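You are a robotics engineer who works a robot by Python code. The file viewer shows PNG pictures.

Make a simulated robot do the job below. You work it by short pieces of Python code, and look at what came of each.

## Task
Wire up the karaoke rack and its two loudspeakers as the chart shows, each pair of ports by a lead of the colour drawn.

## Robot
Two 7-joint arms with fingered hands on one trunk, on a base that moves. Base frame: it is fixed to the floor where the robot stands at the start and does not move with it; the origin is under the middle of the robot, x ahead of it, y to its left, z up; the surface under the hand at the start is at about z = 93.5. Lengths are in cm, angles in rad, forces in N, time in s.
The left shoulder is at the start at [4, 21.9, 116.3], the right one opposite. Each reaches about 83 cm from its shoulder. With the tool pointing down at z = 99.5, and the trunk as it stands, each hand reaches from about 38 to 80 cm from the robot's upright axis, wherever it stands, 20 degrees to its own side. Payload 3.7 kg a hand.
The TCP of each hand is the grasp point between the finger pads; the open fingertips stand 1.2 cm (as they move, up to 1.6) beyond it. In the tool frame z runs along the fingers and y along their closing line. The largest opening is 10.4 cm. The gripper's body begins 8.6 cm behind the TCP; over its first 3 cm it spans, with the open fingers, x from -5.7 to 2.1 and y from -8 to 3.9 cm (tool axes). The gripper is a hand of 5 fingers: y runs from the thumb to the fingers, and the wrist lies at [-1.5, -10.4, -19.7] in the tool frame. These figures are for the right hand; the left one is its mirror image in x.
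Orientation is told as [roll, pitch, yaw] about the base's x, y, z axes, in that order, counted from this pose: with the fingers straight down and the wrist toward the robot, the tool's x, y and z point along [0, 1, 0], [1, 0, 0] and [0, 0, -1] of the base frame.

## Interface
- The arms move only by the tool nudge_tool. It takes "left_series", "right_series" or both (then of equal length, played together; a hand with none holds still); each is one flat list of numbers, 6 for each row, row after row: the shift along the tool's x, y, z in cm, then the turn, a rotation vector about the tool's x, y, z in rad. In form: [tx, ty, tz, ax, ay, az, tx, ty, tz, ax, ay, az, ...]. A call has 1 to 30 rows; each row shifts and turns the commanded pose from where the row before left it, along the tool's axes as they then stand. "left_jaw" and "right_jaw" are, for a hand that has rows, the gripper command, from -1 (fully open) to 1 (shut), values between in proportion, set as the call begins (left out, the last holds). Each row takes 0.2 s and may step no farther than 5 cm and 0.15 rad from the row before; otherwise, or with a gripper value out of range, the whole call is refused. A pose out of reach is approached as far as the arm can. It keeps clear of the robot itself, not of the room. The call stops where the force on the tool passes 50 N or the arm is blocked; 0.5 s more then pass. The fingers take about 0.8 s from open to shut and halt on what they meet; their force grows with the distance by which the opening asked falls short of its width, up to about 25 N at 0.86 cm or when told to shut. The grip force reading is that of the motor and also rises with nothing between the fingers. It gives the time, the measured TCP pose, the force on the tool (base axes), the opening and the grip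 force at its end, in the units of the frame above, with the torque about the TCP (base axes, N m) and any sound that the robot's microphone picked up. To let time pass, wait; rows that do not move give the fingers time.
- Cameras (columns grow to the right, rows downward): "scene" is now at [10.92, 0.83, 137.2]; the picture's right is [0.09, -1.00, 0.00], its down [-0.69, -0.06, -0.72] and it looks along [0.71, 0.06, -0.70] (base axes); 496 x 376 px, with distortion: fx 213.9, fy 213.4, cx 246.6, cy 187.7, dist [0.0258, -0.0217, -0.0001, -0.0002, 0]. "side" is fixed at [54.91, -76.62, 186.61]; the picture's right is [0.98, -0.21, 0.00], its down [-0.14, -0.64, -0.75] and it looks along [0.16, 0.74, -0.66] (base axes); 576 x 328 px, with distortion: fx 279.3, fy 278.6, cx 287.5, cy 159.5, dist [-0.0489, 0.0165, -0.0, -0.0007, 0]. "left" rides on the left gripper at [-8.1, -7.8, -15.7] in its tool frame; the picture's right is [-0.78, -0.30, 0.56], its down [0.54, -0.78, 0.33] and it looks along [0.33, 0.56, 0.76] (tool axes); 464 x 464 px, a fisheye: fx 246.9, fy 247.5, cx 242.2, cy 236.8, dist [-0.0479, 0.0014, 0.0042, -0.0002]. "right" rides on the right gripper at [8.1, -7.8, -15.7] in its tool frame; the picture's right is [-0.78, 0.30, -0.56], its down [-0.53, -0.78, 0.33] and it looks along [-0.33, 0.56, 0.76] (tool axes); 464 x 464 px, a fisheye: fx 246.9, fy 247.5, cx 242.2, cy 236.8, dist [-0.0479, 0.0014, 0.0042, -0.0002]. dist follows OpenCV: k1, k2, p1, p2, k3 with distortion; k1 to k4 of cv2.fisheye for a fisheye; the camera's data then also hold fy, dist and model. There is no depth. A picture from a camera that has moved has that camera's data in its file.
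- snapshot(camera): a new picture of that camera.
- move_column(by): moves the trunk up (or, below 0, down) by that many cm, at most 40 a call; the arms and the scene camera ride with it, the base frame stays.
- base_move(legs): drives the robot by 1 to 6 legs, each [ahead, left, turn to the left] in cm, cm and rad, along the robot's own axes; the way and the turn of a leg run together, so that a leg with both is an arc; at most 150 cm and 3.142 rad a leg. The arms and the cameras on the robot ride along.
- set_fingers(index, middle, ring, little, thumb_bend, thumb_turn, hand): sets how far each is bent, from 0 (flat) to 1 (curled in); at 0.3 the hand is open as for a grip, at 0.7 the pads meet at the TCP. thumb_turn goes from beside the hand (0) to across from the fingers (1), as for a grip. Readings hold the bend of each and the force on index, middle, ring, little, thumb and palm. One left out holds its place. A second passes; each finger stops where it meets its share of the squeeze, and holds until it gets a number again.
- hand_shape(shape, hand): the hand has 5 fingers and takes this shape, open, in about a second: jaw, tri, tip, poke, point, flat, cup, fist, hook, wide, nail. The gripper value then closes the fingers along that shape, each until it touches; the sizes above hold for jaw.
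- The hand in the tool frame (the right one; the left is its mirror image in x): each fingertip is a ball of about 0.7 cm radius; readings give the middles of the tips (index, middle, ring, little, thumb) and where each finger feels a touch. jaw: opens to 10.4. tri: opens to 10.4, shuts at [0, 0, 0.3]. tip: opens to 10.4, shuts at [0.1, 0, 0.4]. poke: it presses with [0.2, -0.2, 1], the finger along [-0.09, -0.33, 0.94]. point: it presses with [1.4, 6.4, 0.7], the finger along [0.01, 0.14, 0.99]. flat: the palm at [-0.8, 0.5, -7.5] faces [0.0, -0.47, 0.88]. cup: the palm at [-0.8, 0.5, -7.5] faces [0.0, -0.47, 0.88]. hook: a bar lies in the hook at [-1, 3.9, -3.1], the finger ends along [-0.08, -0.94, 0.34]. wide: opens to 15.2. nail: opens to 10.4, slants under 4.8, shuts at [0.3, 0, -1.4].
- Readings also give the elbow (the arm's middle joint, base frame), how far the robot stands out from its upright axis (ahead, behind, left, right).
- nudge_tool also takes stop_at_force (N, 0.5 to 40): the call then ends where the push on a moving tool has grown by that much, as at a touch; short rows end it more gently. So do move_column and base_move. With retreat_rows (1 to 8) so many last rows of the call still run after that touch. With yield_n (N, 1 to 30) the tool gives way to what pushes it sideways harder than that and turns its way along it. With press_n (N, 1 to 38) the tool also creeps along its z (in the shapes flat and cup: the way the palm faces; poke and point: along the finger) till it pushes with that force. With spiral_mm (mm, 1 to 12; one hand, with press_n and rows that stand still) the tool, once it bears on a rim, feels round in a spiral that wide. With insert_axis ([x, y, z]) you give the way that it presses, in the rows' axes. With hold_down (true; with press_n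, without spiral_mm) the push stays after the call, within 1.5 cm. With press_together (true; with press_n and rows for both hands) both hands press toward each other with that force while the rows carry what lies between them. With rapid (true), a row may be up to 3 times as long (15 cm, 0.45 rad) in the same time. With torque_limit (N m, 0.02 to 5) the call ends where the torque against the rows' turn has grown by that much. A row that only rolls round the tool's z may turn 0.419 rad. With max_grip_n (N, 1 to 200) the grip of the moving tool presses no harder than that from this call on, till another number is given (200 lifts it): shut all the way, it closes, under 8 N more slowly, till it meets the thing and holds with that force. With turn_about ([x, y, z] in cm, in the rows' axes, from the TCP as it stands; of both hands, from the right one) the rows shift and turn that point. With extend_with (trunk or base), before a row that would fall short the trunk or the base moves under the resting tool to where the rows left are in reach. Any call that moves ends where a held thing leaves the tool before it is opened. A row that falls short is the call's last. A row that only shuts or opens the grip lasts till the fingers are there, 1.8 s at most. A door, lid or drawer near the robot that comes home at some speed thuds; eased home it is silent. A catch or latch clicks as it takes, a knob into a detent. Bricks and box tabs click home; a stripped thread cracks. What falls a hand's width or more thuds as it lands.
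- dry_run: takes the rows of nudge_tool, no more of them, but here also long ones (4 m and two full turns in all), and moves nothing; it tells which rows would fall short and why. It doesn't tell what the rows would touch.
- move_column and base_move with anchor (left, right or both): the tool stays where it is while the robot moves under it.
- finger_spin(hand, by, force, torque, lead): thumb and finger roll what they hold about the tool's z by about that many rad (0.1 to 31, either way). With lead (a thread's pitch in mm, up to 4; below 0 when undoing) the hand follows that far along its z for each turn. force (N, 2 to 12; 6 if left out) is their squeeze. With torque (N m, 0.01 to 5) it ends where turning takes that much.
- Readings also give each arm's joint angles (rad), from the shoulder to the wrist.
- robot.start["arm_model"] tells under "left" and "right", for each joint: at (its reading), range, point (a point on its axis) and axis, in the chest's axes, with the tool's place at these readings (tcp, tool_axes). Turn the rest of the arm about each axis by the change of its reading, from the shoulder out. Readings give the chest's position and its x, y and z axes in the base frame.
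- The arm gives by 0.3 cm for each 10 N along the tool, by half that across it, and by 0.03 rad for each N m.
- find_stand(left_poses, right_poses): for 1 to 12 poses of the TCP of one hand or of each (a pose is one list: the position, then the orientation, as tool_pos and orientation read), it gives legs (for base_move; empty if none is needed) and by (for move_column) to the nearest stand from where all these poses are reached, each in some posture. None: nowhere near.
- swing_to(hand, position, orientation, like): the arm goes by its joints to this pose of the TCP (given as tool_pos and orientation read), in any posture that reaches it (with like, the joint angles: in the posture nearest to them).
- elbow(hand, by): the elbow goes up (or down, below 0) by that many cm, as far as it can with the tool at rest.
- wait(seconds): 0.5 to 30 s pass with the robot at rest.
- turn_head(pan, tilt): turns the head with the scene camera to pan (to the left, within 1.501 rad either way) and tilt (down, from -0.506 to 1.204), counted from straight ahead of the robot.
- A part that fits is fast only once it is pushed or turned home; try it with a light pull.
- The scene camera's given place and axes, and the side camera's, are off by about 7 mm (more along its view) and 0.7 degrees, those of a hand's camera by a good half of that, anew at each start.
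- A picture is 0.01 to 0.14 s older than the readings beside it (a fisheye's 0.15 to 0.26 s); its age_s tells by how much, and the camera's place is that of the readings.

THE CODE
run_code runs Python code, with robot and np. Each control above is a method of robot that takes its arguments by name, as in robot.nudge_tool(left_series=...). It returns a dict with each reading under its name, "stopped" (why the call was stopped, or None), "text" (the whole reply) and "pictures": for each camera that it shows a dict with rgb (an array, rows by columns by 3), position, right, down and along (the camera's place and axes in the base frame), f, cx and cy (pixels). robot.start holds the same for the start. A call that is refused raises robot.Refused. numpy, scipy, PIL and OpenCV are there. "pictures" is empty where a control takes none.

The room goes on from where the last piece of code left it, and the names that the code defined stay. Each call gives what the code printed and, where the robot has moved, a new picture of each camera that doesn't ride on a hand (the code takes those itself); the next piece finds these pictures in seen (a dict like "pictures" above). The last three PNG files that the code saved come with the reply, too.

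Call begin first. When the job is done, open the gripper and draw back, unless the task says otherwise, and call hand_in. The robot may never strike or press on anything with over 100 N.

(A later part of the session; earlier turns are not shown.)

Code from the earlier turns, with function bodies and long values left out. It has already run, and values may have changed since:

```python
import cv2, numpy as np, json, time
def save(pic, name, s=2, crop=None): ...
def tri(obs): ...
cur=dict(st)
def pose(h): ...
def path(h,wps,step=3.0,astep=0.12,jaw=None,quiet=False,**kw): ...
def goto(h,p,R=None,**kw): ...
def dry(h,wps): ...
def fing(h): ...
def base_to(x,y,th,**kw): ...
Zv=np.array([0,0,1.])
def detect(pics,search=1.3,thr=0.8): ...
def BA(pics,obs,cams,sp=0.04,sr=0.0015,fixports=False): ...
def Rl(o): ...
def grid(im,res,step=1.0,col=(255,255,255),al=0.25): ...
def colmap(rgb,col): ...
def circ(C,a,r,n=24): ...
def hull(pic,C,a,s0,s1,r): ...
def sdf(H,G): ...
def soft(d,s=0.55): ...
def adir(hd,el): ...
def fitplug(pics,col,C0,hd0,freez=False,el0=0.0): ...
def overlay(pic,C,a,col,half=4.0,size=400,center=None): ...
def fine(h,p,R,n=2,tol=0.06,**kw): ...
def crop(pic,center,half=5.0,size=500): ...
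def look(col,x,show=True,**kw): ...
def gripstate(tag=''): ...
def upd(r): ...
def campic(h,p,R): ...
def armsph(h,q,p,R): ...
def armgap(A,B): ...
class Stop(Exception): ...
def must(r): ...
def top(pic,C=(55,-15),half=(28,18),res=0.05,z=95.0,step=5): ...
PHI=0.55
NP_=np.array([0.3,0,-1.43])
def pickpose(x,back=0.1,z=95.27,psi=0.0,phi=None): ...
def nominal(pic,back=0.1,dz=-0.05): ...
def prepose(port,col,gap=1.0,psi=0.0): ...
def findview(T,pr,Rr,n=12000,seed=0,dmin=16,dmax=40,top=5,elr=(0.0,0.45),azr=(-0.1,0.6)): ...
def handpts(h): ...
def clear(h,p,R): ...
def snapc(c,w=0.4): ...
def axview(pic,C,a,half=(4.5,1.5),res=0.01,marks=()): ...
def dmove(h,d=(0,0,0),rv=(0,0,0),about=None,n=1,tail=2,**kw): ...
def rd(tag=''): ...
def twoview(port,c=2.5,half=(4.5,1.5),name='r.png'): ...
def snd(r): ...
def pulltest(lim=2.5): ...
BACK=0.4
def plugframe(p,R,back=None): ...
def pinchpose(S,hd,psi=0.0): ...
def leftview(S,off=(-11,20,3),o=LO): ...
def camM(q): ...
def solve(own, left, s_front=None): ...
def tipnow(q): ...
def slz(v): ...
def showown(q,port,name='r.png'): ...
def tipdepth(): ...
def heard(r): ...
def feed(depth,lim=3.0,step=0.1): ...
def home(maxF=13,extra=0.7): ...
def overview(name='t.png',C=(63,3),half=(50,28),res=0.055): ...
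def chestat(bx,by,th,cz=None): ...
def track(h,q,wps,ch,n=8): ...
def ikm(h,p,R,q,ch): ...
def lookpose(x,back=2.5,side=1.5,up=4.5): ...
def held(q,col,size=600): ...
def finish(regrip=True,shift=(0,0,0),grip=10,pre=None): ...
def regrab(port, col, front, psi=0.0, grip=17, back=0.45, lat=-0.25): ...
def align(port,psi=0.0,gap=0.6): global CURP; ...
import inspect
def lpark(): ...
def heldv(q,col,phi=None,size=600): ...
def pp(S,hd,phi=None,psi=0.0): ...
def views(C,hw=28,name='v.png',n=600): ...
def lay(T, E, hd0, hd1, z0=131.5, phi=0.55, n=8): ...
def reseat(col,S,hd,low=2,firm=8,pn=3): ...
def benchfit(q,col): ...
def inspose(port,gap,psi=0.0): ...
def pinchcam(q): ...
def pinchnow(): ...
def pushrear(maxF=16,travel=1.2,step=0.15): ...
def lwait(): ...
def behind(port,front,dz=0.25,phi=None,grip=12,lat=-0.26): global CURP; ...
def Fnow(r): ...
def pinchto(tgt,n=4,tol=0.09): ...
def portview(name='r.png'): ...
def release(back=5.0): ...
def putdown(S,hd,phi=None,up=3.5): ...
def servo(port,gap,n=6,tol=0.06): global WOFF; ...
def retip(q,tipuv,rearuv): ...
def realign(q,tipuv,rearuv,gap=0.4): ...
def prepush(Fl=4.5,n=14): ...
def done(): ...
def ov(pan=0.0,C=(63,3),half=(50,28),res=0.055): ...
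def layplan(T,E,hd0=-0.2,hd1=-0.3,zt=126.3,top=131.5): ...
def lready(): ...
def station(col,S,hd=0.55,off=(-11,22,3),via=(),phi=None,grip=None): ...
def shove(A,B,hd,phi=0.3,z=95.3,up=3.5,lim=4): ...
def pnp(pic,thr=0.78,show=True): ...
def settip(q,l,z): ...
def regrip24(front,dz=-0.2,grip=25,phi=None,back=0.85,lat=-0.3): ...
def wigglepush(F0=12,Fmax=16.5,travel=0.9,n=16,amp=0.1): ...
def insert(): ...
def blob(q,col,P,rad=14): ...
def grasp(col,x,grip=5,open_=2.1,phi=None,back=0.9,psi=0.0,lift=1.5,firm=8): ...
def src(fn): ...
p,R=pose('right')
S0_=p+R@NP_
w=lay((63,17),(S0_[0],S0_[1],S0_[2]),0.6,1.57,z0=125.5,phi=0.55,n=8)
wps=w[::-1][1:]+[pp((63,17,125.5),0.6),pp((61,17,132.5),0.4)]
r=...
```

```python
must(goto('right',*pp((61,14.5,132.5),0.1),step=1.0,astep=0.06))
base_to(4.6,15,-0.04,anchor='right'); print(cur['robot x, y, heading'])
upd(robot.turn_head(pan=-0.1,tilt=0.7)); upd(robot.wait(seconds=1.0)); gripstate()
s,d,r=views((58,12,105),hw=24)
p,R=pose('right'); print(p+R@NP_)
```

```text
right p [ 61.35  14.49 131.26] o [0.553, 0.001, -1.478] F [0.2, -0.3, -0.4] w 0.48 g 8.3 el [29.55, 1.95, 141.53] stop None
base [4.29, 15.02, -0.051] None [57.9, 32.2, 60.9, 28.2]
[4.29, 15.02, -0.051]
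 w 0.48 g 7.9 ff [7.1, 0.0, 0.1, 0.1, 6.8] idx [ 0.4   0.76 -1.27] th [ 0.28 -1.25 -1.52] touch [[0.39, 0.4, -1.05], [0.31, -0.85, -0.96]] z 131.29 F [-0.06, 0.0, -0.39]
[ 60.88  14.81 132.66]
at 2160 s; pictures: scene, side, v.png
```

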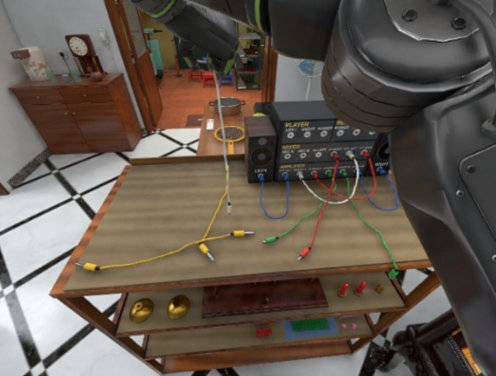

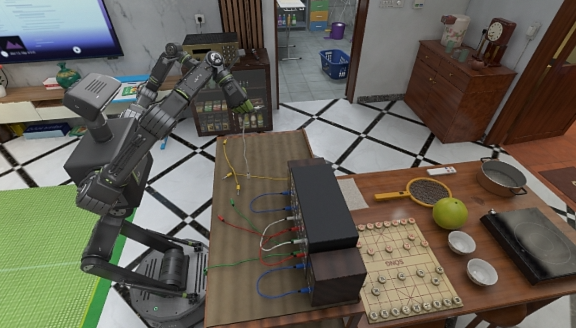

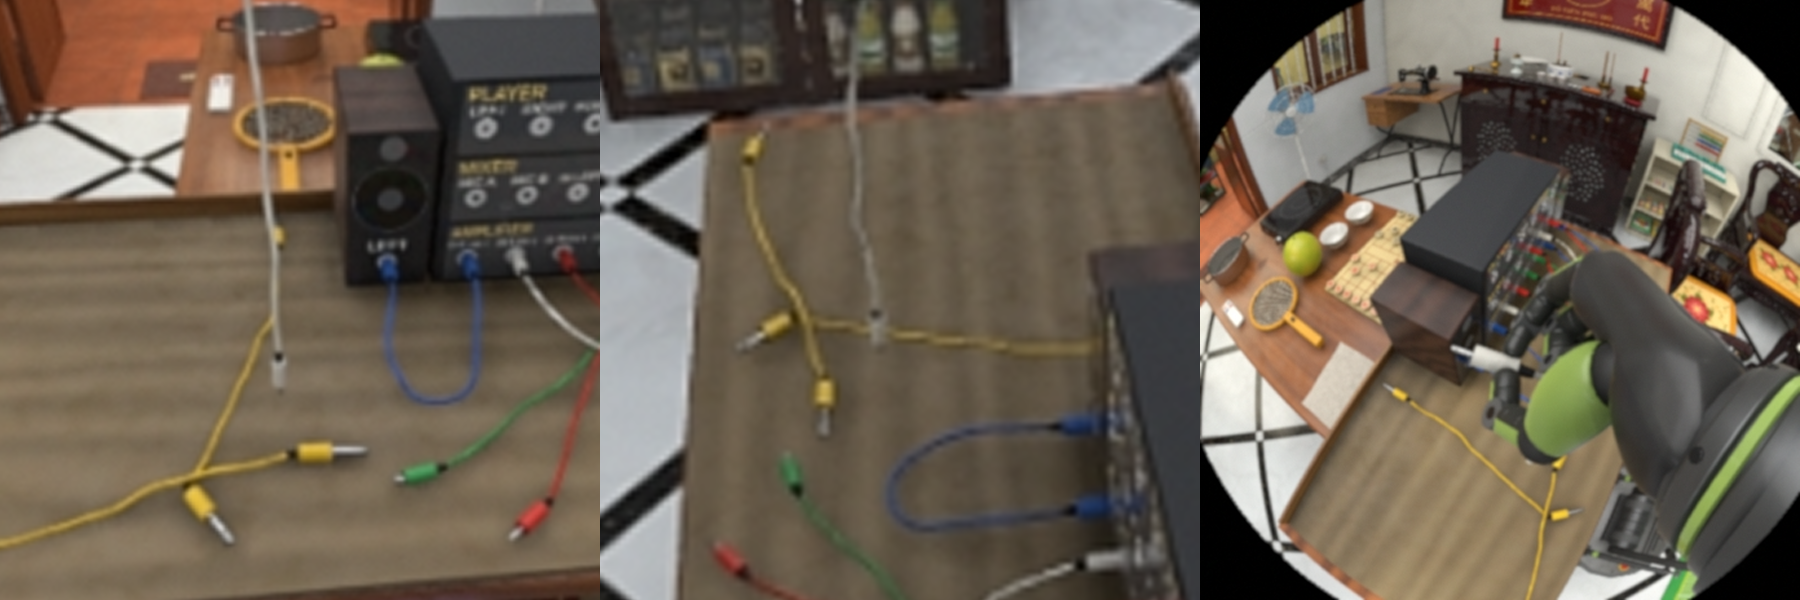

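```python
print(tri([(s,229.5,209),(d,247.5,174)]))
wps=[pp((63,13.5,132),0.0),pp((63,13.5,127.3),0.0)]+lay((63,13.5),(60.5,-19,110.5),0.0,0.1,z0=126.6)
r=dry('right',wps)
if 'every row' in r['text']:
    must(path('right',wps[:2],step=0.6,astep=0.08)); 
    must(path('right',wps[2:6],step=1.0,astep=0.08)); 
    s,d,r=views((58,3,102),hw=24,name='v1.png')
    must(path('right',wps[6:],step=1.0,astep=0.08)); gripstate()
    s,d,r=views((58,-3,102),hw=24)
```

```text
(array([ 55.55,  14.  , 100.18]), [0.64, 0.64])
right hand would fall short: row 1 (row 1: the arm would meet the robot's body; short by 0.7 cm and 0.017 rad; another posture of the arm reaches the last pose; with extend_with the robot looks for a place from which the rows are in reach)
right fingertips at the last pose, as now bent (base frame): [[60.7, -20.0, 110.4], [57.2, -19.2, 113.6], [55.4, -19.3, 113.3], [54.1, -19.3, 113.1], [60.3, -17.9, 110.5]]
at 2162 s; pictures: scene, side
```

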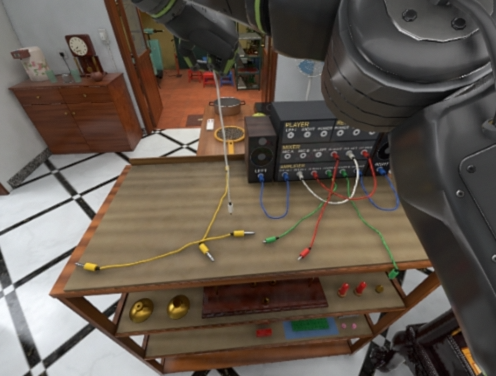

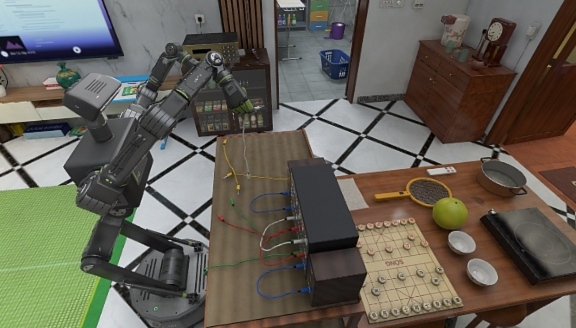

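```python
wps=[pp((63,12.5,131.5),0.15),pp((63,12.5,127.3),0.1)]+lay((63,12.5),(60.5,-19,110.5),0.1,0.1,z0=126.6)
r=dry('right',wps)
if 'every row' in r['text']:
    must(path('right',wps[:2],step=0.6,astep=0.08)); 
    must(path('right',wps[2:6],step=1.0,astep=0.08)); 
    s,d,r=views((58,3,102),hw=24,name='v1.png')
    must(path('right',wps[6:],step=1.0,astep=0.08)); gripstate()
    s,d,r=views((58,-3,102),hw=24)
```

```text
every row is in reach
right fingertips at the last pose, as now bent (base frame): [[60.7, -20.0, 110.4], [57.3, -19.2, 113.6], [55.4, -19.3, 113.3], [54.1, -19.3, 113.1], [60.3, -17.9, 110.5]]
right p [ 63.42  12.35 125.98] o [0.549, 0.002, -1.468] F [0.3, -0.1, -0.6] w 0.48 g 8.0 el [33.5, -2.0, 136.39] stop None
right p [ 61.74  -9.89 120.51] o [0.55, 0.0, -1.475] F [0.4, -0.4, 0.5] w 0.37 g 7.8 el [29.61, -22.77, 135.45] stop None
right p [ 61.06 -18.86 109.1 ] o [0.548, -0.002, -1.466] F [-1.1, -0.5, -0.6] w 0.38 g 8.5 el [27.36, -29.79, 129.61] stop None
 w 0.38 g 8.5 ff [6.7, 0.0, 0.1, 0.0, 6.8] idx [ 0.39  0.77 -1.21] th [ 0.28 -1.25 -1.52] touch [[0.13, 0.33, -0.93], [0.23, -0.83, -1.06]] z 109.1 F [-0.06, 0.0, -0.39]
at 2175 s; pictures: scene, side, v1.png, v.png
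```

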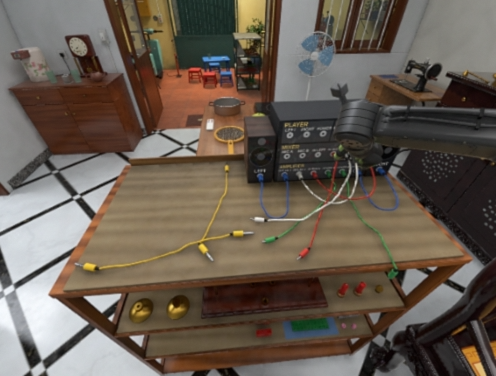

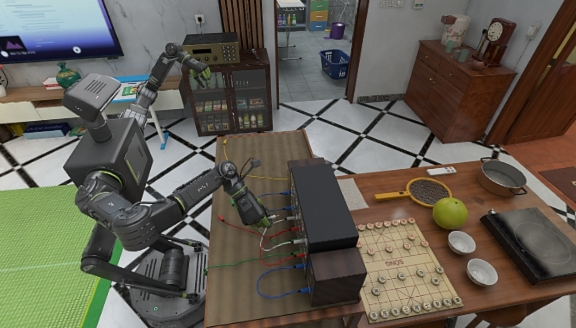

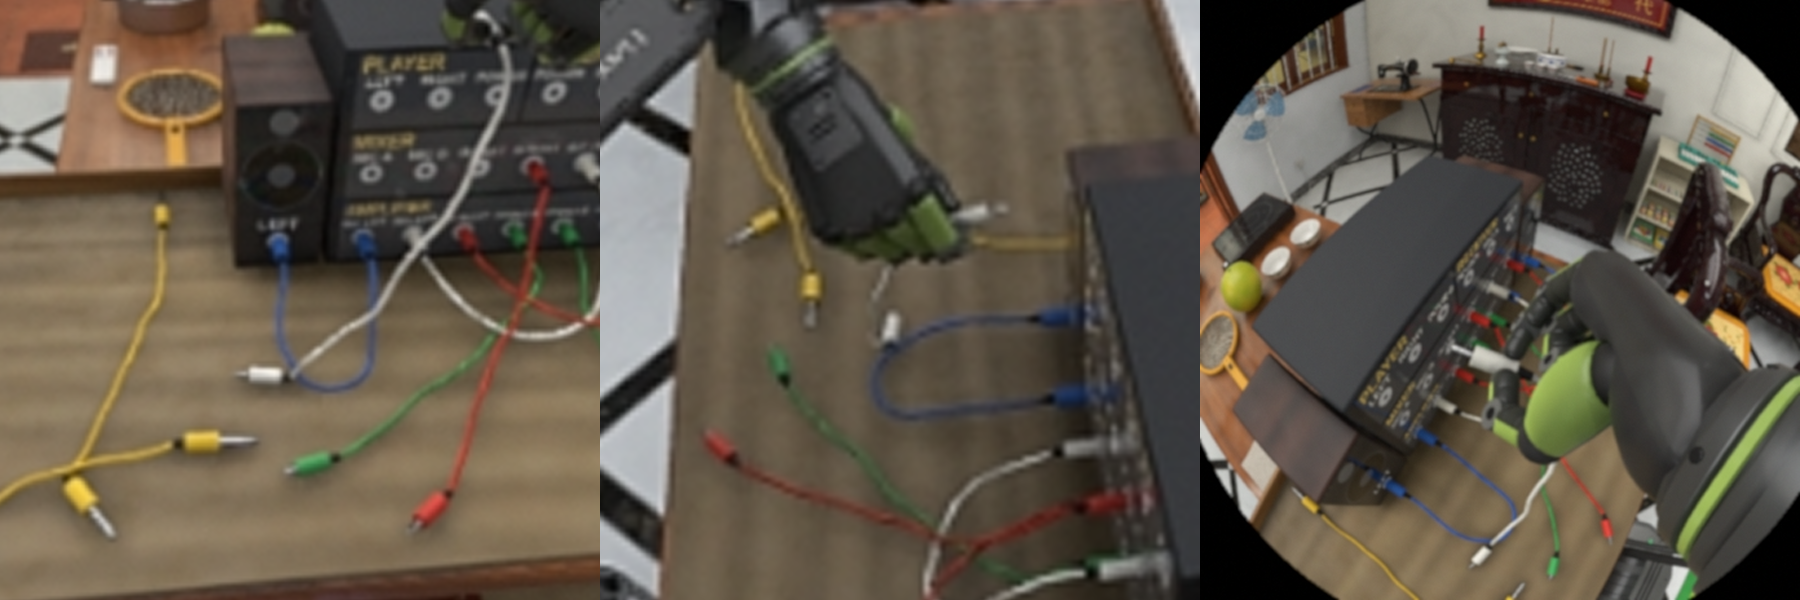

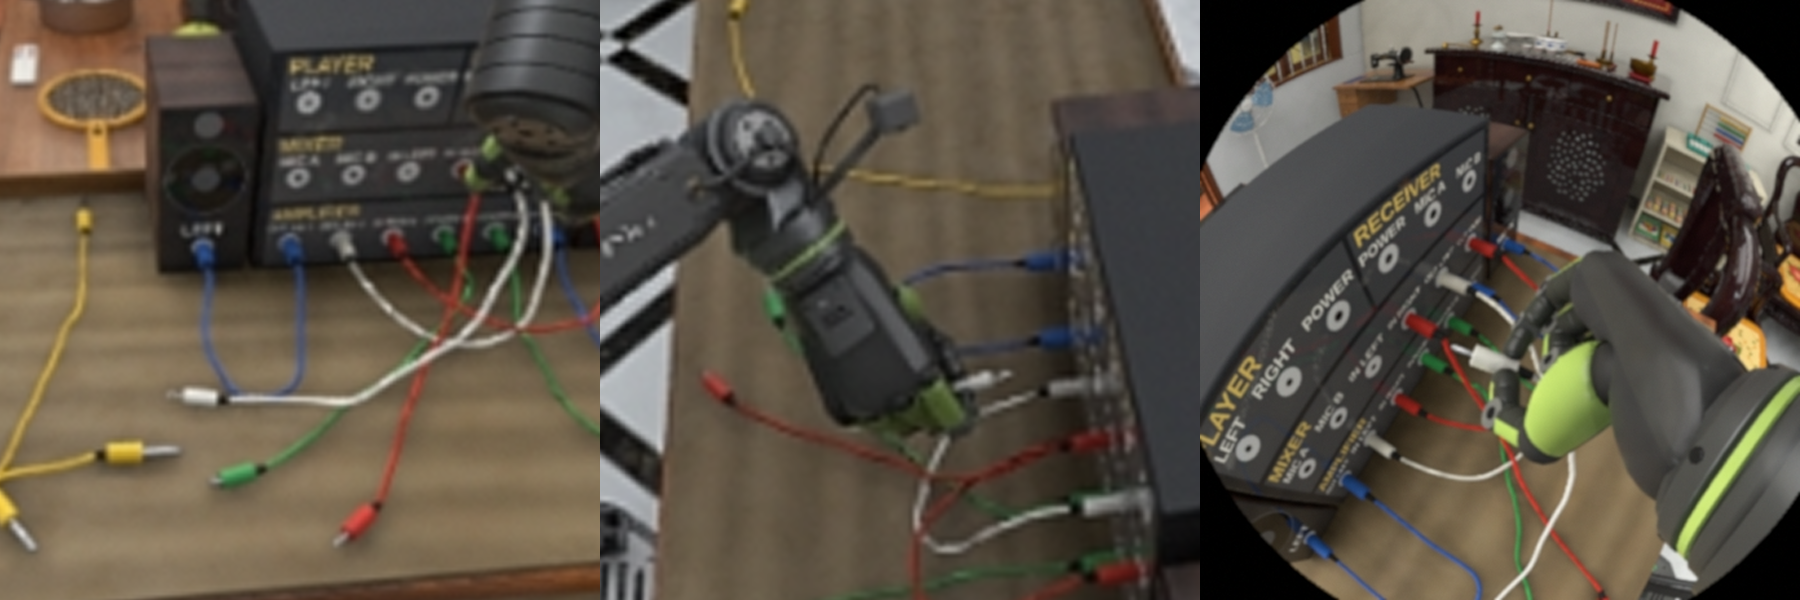

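```python
lready(); station('white',(60.5,-18,110),hd=0.4)
```

```text
dist 25.4 M [[0.9, -0.44], [-0.14, 0.99]]
station w 0.35 g 8.0 ff [7.5, 0.0, 0.1, 0.1, 7.3] idx [ 0.39  0.77 -1.21] th [ 0.28 -1.25 -1.52] touch [[0.33, 0.3, -1.14], [0.19, -0.84, -0.87]] z 108.66 F [-0.07, -0.04, 0.06]
at 2188 s; pictures: scene, side, insp.png
```

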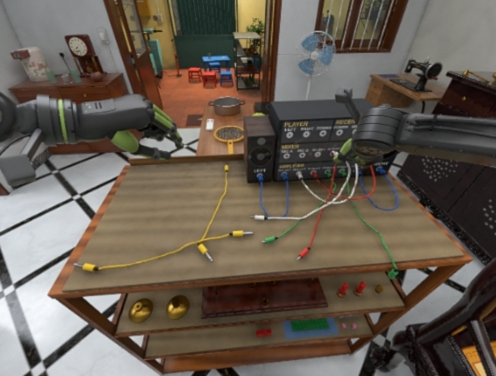

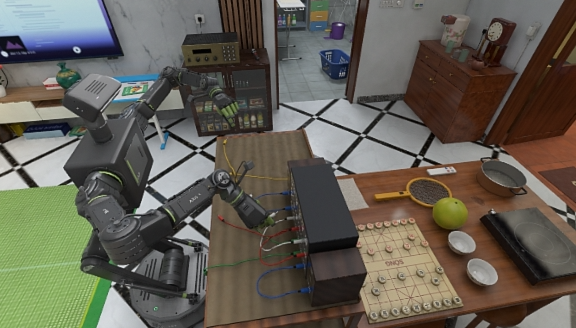

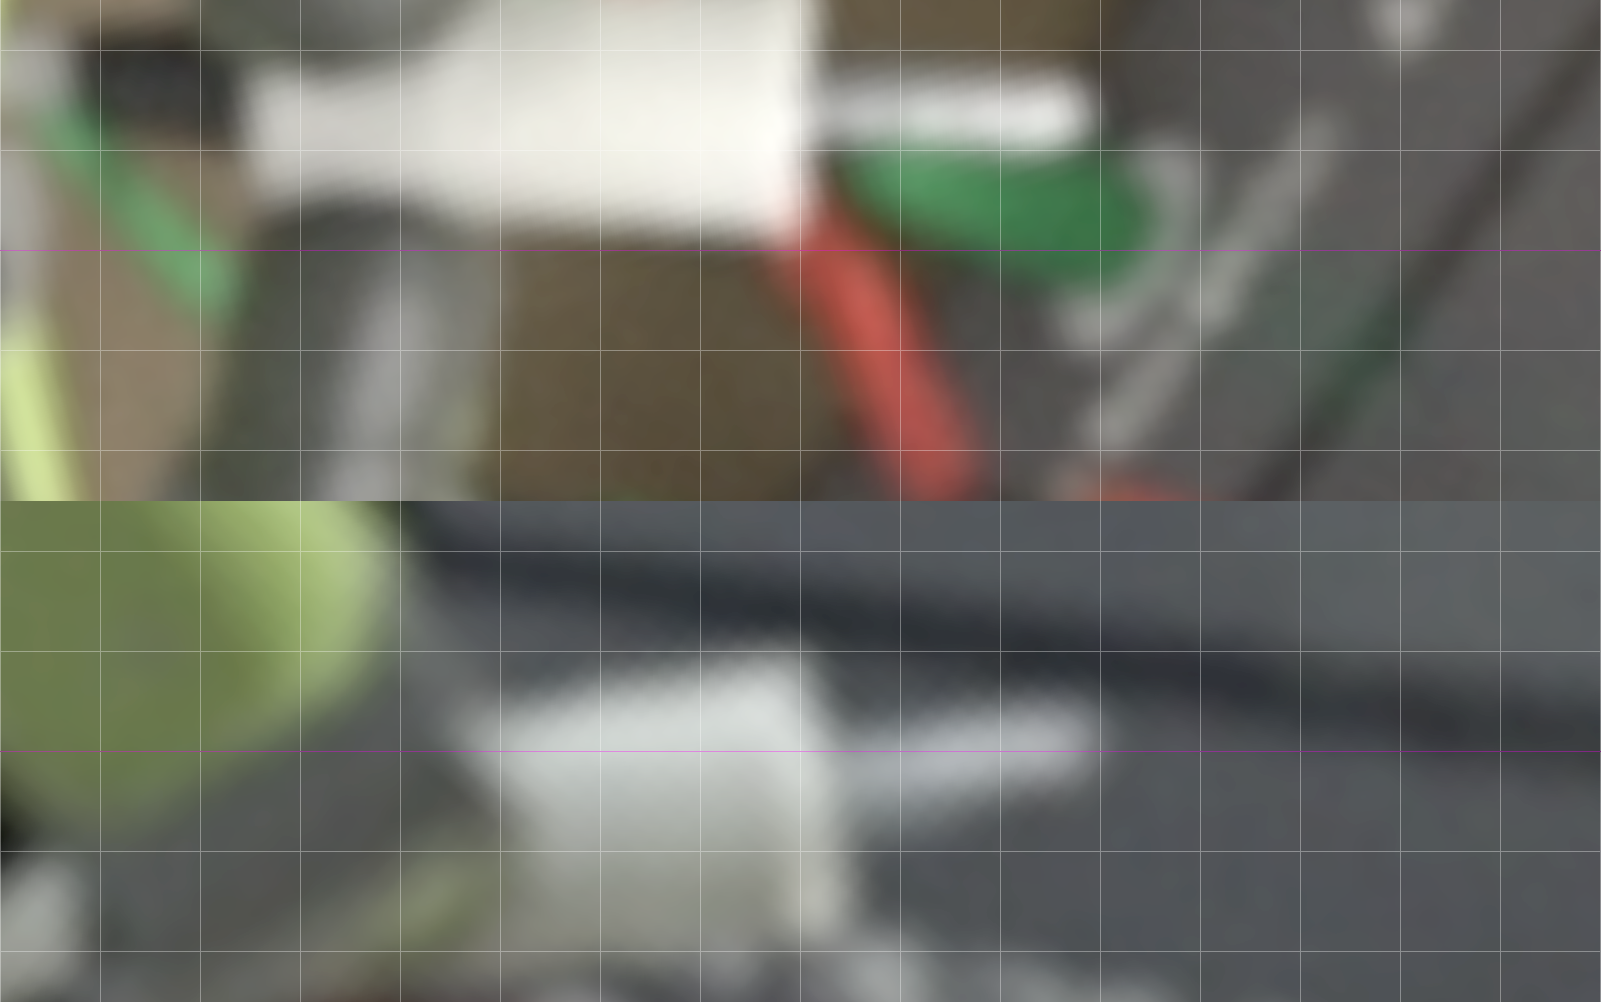

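```python
solve([(530,102),(1090,112)],[(560,842),(1100,738)])
q,e=align('M3',gap=0.5)
```

```text
in hand: centre [ 0.16  0.64 -0.37] dir [0.976, 0.071, 0.204] tip [2.84 0.84 0.19]
clear (0.9, 10.1)
 tip [-1.19 -0.21  0.07] by readings [-0.97  0.13  0.08] dir [-0.001, 0.103] 7
 tip [-0.48  0.01 -0.04] by readings [-0.38  0.4   0.05] dir [-0.001, 0.106] 4
 w 0.35 g 8.1 ff [7.6, 0.0, 0.0, 0.1, 7.3] idx [ 0.39  0.77 -1.21] th [ 0.28 -1.25 -1.52] touch [[0.2, 0.47, -0.96], [0.19, -0.78, -0.9]] z 103.88 F [0.01, -0.05, -0.13]
at 2192 s; pictures: scene, side, al.png
```

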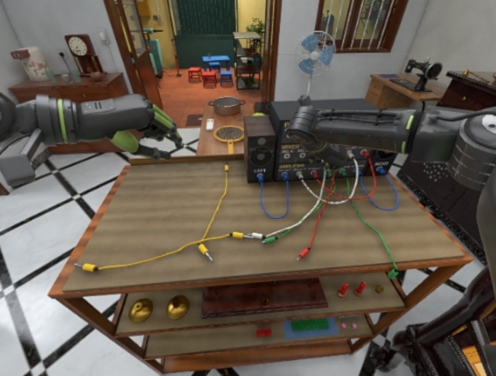

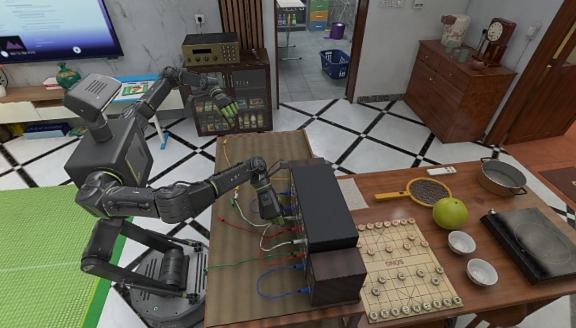

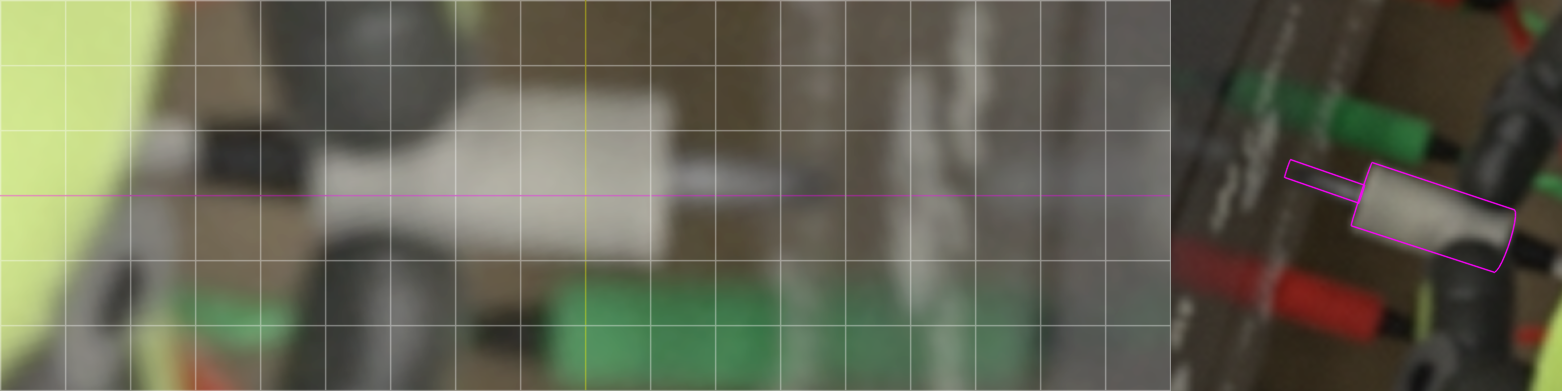

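```python
ok=insert(); print(ok)
```

```text
feed [ 0.57  0.18 -0.09] F [-0.33  0.18 -0.48] stopped
  pre [ 0.59  0.19 -0.11] F [-3.29 -0.09 -0.61] g 22.1
  pre [ 0.66  0.1  -0.11] F [-5.29 -0.04  0.21] g 22.3
  pre [ 0.79  0.12 -0.08] F [-5.1  -0.53  0.06] g 22.5
  pre [0.93 0.14 0.04] F [-6.36  0.25  0.67] g 22.3
  pinch [-2.67 -0.12  0.01] readings [-2.15 -0.14 -0.02]
  pinch [-2.66 -0.26 -0.03] readings [-2.15 -0.26  0.09]
regrip w 0.44 g 25.0 ff [21.2, 0.0, 0.1, 0.0, 21.0] idx [ 0.5   0.86 -1.28] th [ 0.18 -1.23 -1.48] touch [[0.36, 0.42, -0.97], [0.48, -0.7, -1.0]] z 103.87 F [-0.55, -0.46, 0.13]
   [0.22 0.   0.  ] t 0.05 F [-5.17 -0.94  0.56]
   [ 0.22 -0.09  0.09] t 0.07 F [-8.21  0.43  0.09]
   [0.22 0.   0.  ] t 0.22 F [-12.04   0.92   0.9 ]
   [ 0.1  -0.    0.09] t 0.47 F [-11.83   0.66  -0.02]
   [ 0.1 -0.   0. ] t 0.49 F [-11.13  -0.69  -0.08]
   [ 0.11 -0.    0.  ] t 0.69 F [-8.42  0.58 -0.16]
   SOUND ['heard: snap']
   [0.22 0.   0.  ] t 0.78 F [-9.23  0.65  0.32]
pull s,l,z [-0.92 -0.34 -1.16] rot [0.003, -0.043, 0.007] F [2.92, 0.63, -0.97] None
open w 1.85 g 0.2 ff [0.1, 0.0, 0.1, 0.1, 0.1] idx [ 0.29  1.69 -1.32] th [ 0.37 -1.67 -1.48] touch [] z 103.95 F [0.13, 0.42, -0.25]
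pinch [-7.8  -0.21  2.96] [-7.27 -0.34  3.  ] (8, array([-0.49,  0.16]), np.float64(0.05))
True
at 2225 s; pictures: scene, side, r.png
```

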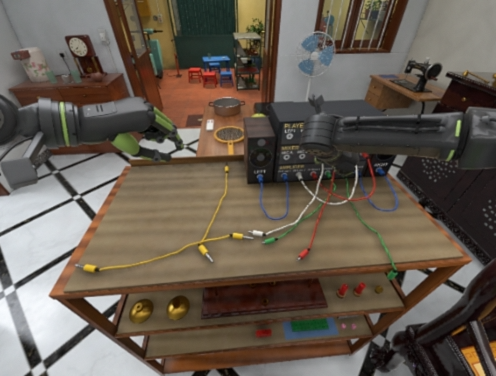

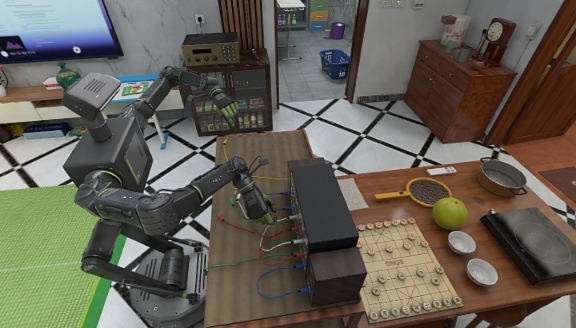

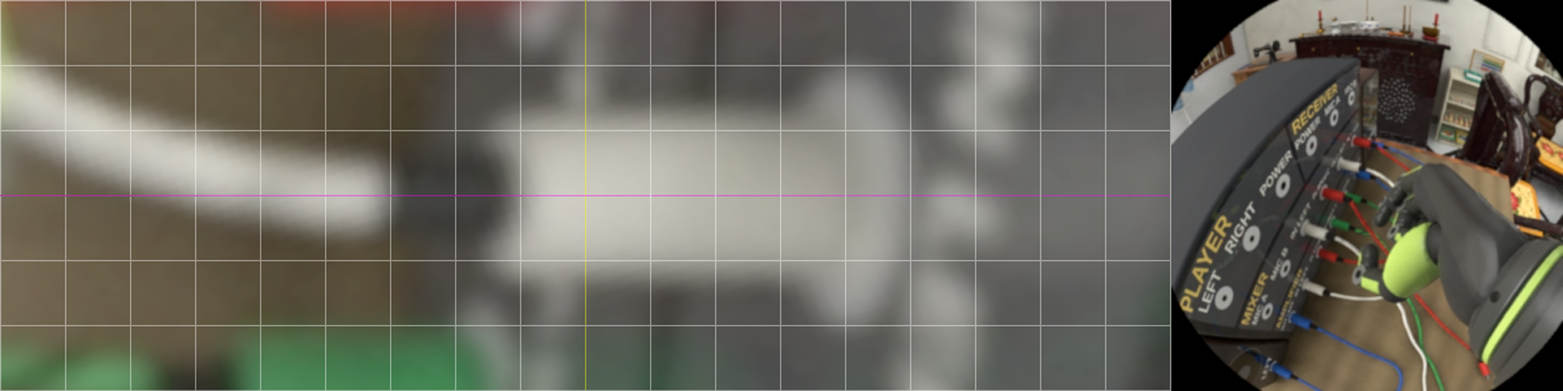

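```python
must(path('right',[pp((57,-17,114),0.1),pp((48,-30,116),0.4)],step=2.5,quiet=True)); lpark()
q=ov(0.0,C=(62,8),half=(48,28))
```

```text
at 2232 s; pictures: scene, side, t.png
```

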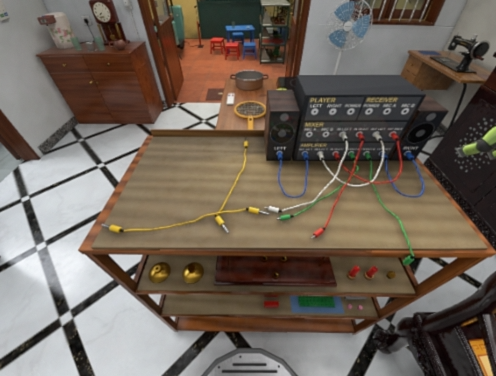

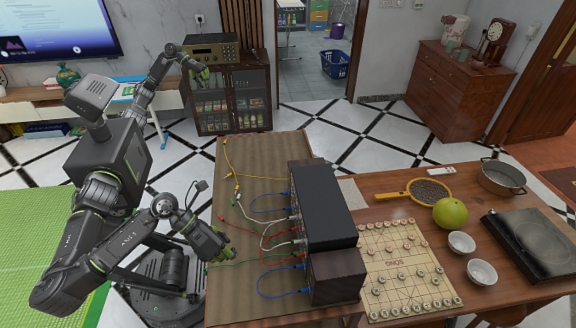

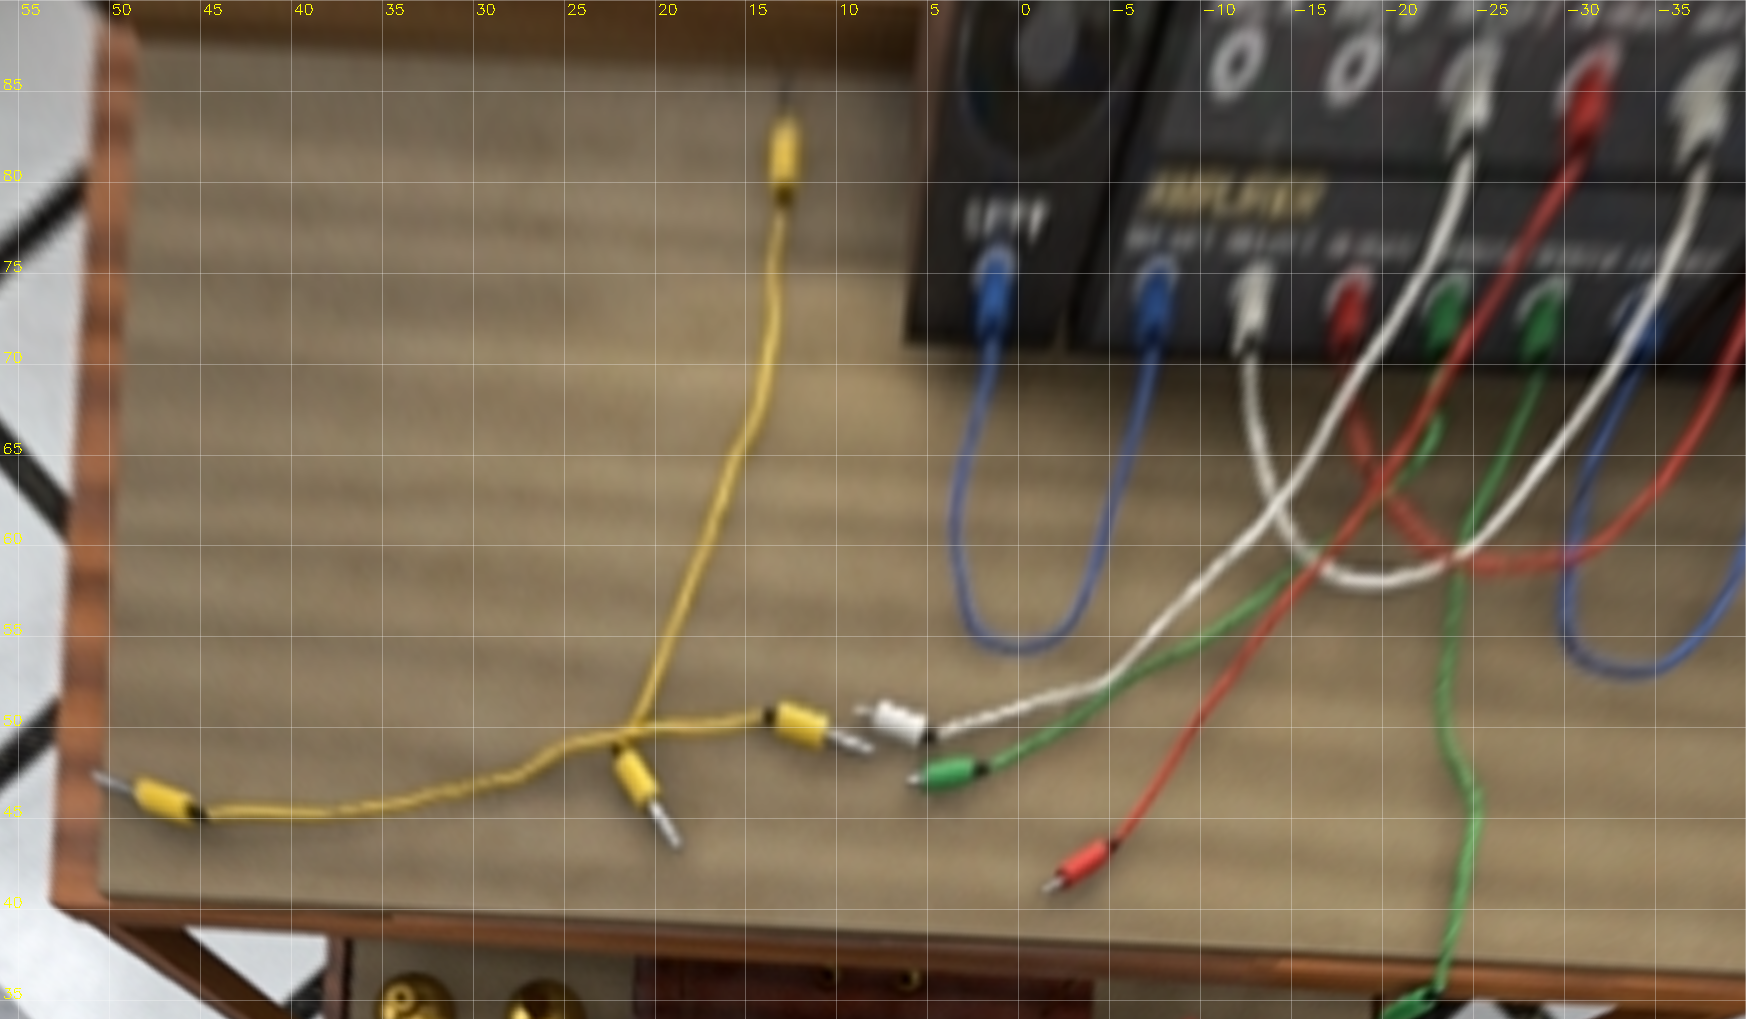

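```python
must(goto('right',*pp((52,0,120),1.0),step=3,quiet=True))
base_to(-2,40,-0.04); print(cur['robot x, y, heading'],pose('right')[0],pose('left')[0])
x=np.array([46,47,95.13,1.22,0]); 
p,R=lookpose(x); r=dry('right',[(p+Zv*8,R),(p,R),pickpose(x,back=0.9)])
if 'every row' in r['text']:
    must(goto('right',p+Zv*8,R,step=3,quiet=True)); x=look('yellow',x)
```

```text
base [-1.8, 40.32, -0.041] None [53.5, 31.8, 61.4, 50.6]
[-1.8, 40.32, -0.041] [ 46.48  26.53 118.71] [ 33.43  85.76 121.87]
every row is in reach
right fingertips at the last pose, as now bent (base frame): [[47.3, 45.4, 95.1], [44.4, 43.5, 97.4], [43.4, 41.9, 97.3], [42.9, 40.7, 97.2], [44.1, 46.5, 95.3]]
plug [46.01 46.67 95.25  1.25  0.  ] 0.136
at 2241 s; pictures: scene, side, look.png
```

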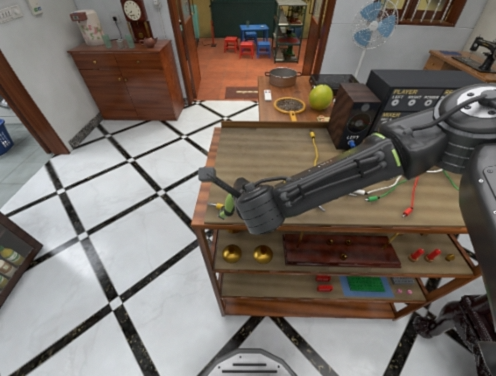

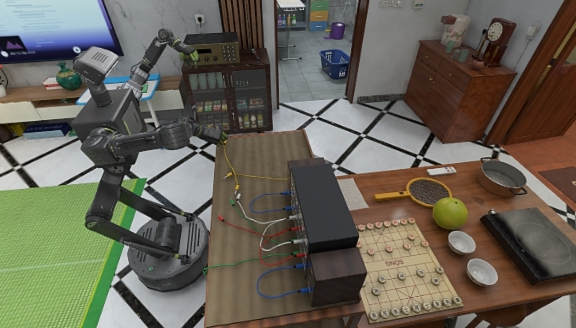

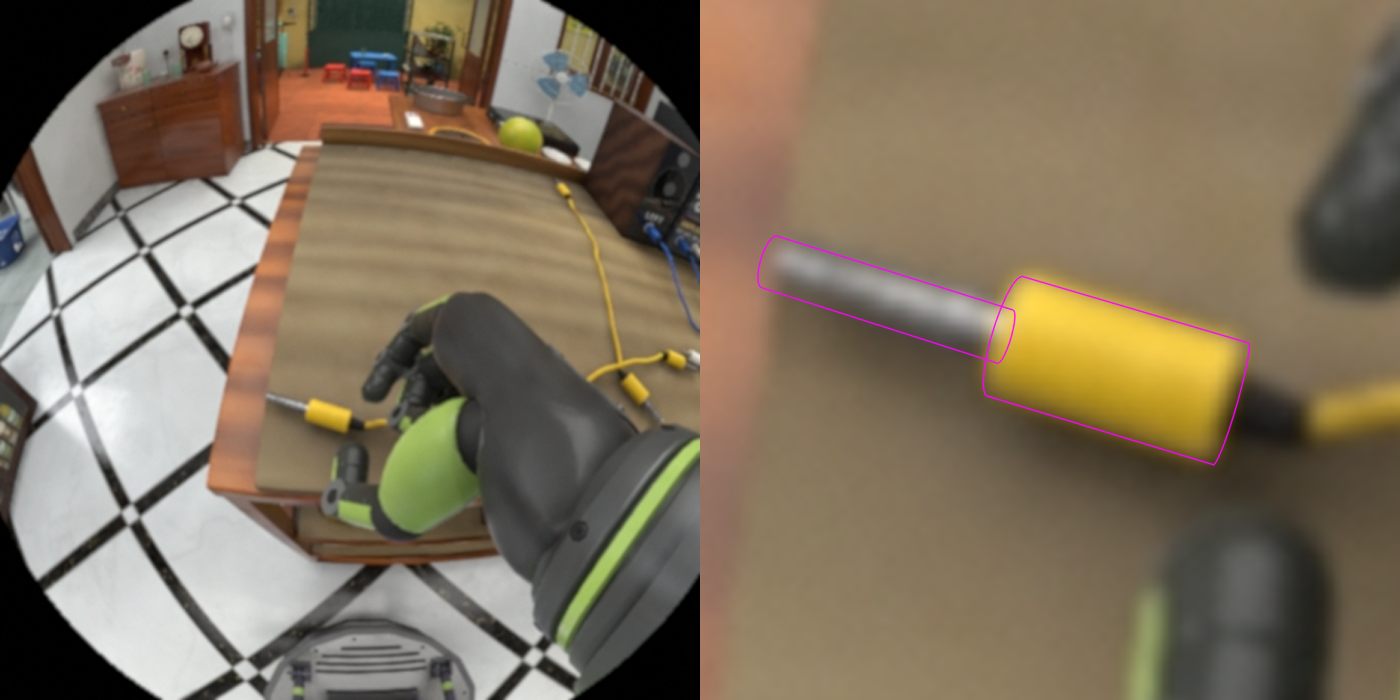

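```python
a1,a2=grasp('yellow',x,back=0.8,open_=2.5)
save(np.hstack([heldv(a1,'yellow'),heldv(a2,'yellow')]),'h.png',1)
```

```text
down [-0.02 -0.07  0.39] None
pressed [-0.04  0.1   0.03] [0.0, 0.0, 0.0, 0.1, 0.1]
firm w 0.74 g 7.9 ff [8.9, 0.0, 0.1, 0.1, 9.0] idx [ 0.28  0.9  -1.27] th [ 0.3  -1.36 -1.51] touch [[0.34, 0.53, -1.22], [0.27, -0.83, -1.29]] z 93.9 F [0.18, 0.48, 2.67]
lifted w 0.76 g 8.2 ff [8.5, 0.0, 0.1, 0.0, 8.4] idx [ 0.28  0.9  -1.27] th [ 0.3  -1.36 -1.51] touch [[0.32, 0.5, -1.32], [0.3, -0.82, -1.38]] z 95.35 F [0.25, -0.14, 0.03]
at 2253 s; pictures: scene, side, h.png
```

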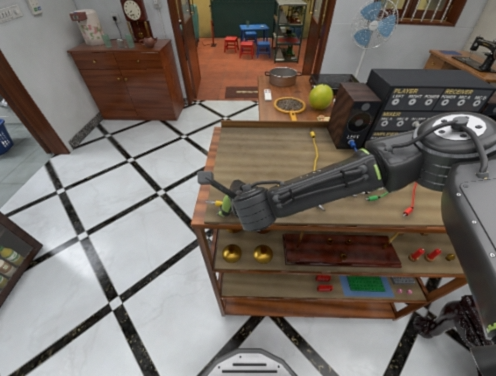

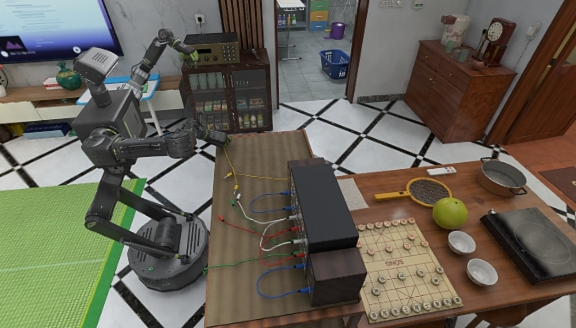

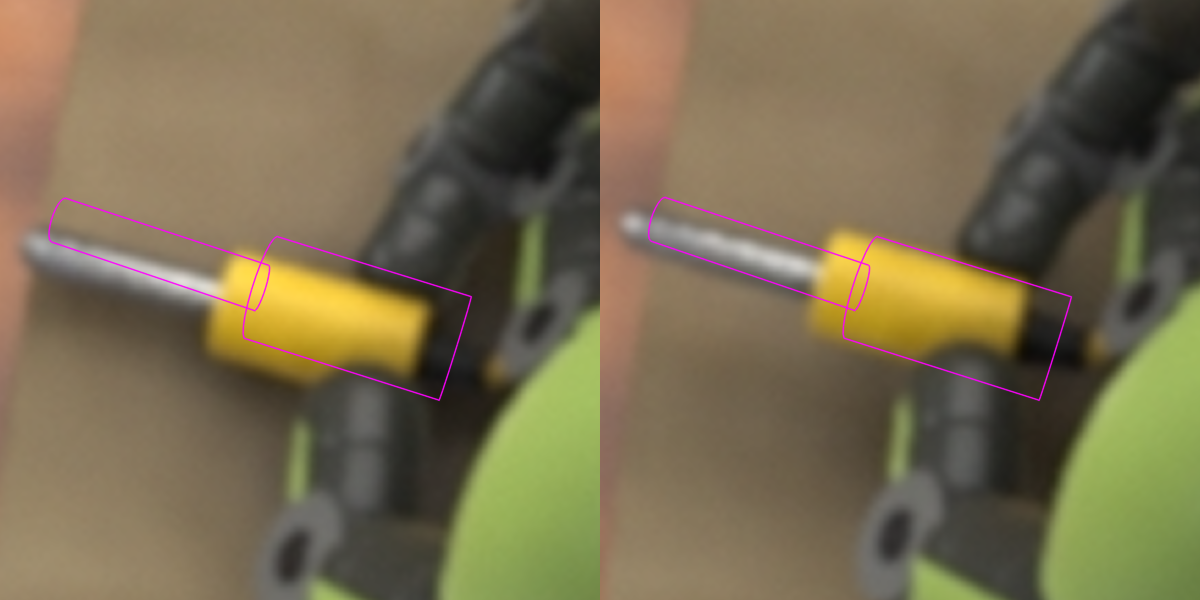

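```python
p,R=pose('right'); S0_=p+R@NP_; print(S0_)
w=lay((53,19),(S0_[0],S0_[1],S0_[2]),0.9,1.25,z0=126,phi=0.55,n=8)
wps=w[::-1][1:]+[pp((53,19,126),0.9),pp((56,19,134),0.7)]
r=dry('right',wps)
if 'every row' in r['text']:
    must(path('right',wps,step=1.5,astep=0.08)); upd(robot.wait(seconds=1.0)); gripstate()
    s,d,r=views((55,19,108),hw=28)
```

```text
[45.6  45.86 96.73]
every row is in reach
right fingertips at the last pose, as now bent (base frame): [[56.8, 18.1, 133.8], [53.4, 17.0, 137.1], [52.0, 15.9, 136.8], [50.9, 15.1, 136.5], [55.2, 19.8, 134.0]]
right p [ 56.4   19.21 132.58] o [0.556, 0.006, -0.869] F [0.7, 0.0, -0.8] w 0.75 g 8.1 el [21.39, 0.47, 137.24] stop None
 w 0.75 g 7.5 ff [7.8, 0.0, 0.0, 0.1, 7.8] idx [ 0.28  0.9  -1.27] th [ 0.3  -1.36 -1.51] touch [[0.34, 0.53, -1.32], [0.36, -0.8, -1.33]] z 132.56 F [0.07, 0.0, -0.43]
at 2263 s; pictures: scene, side, v.png
```

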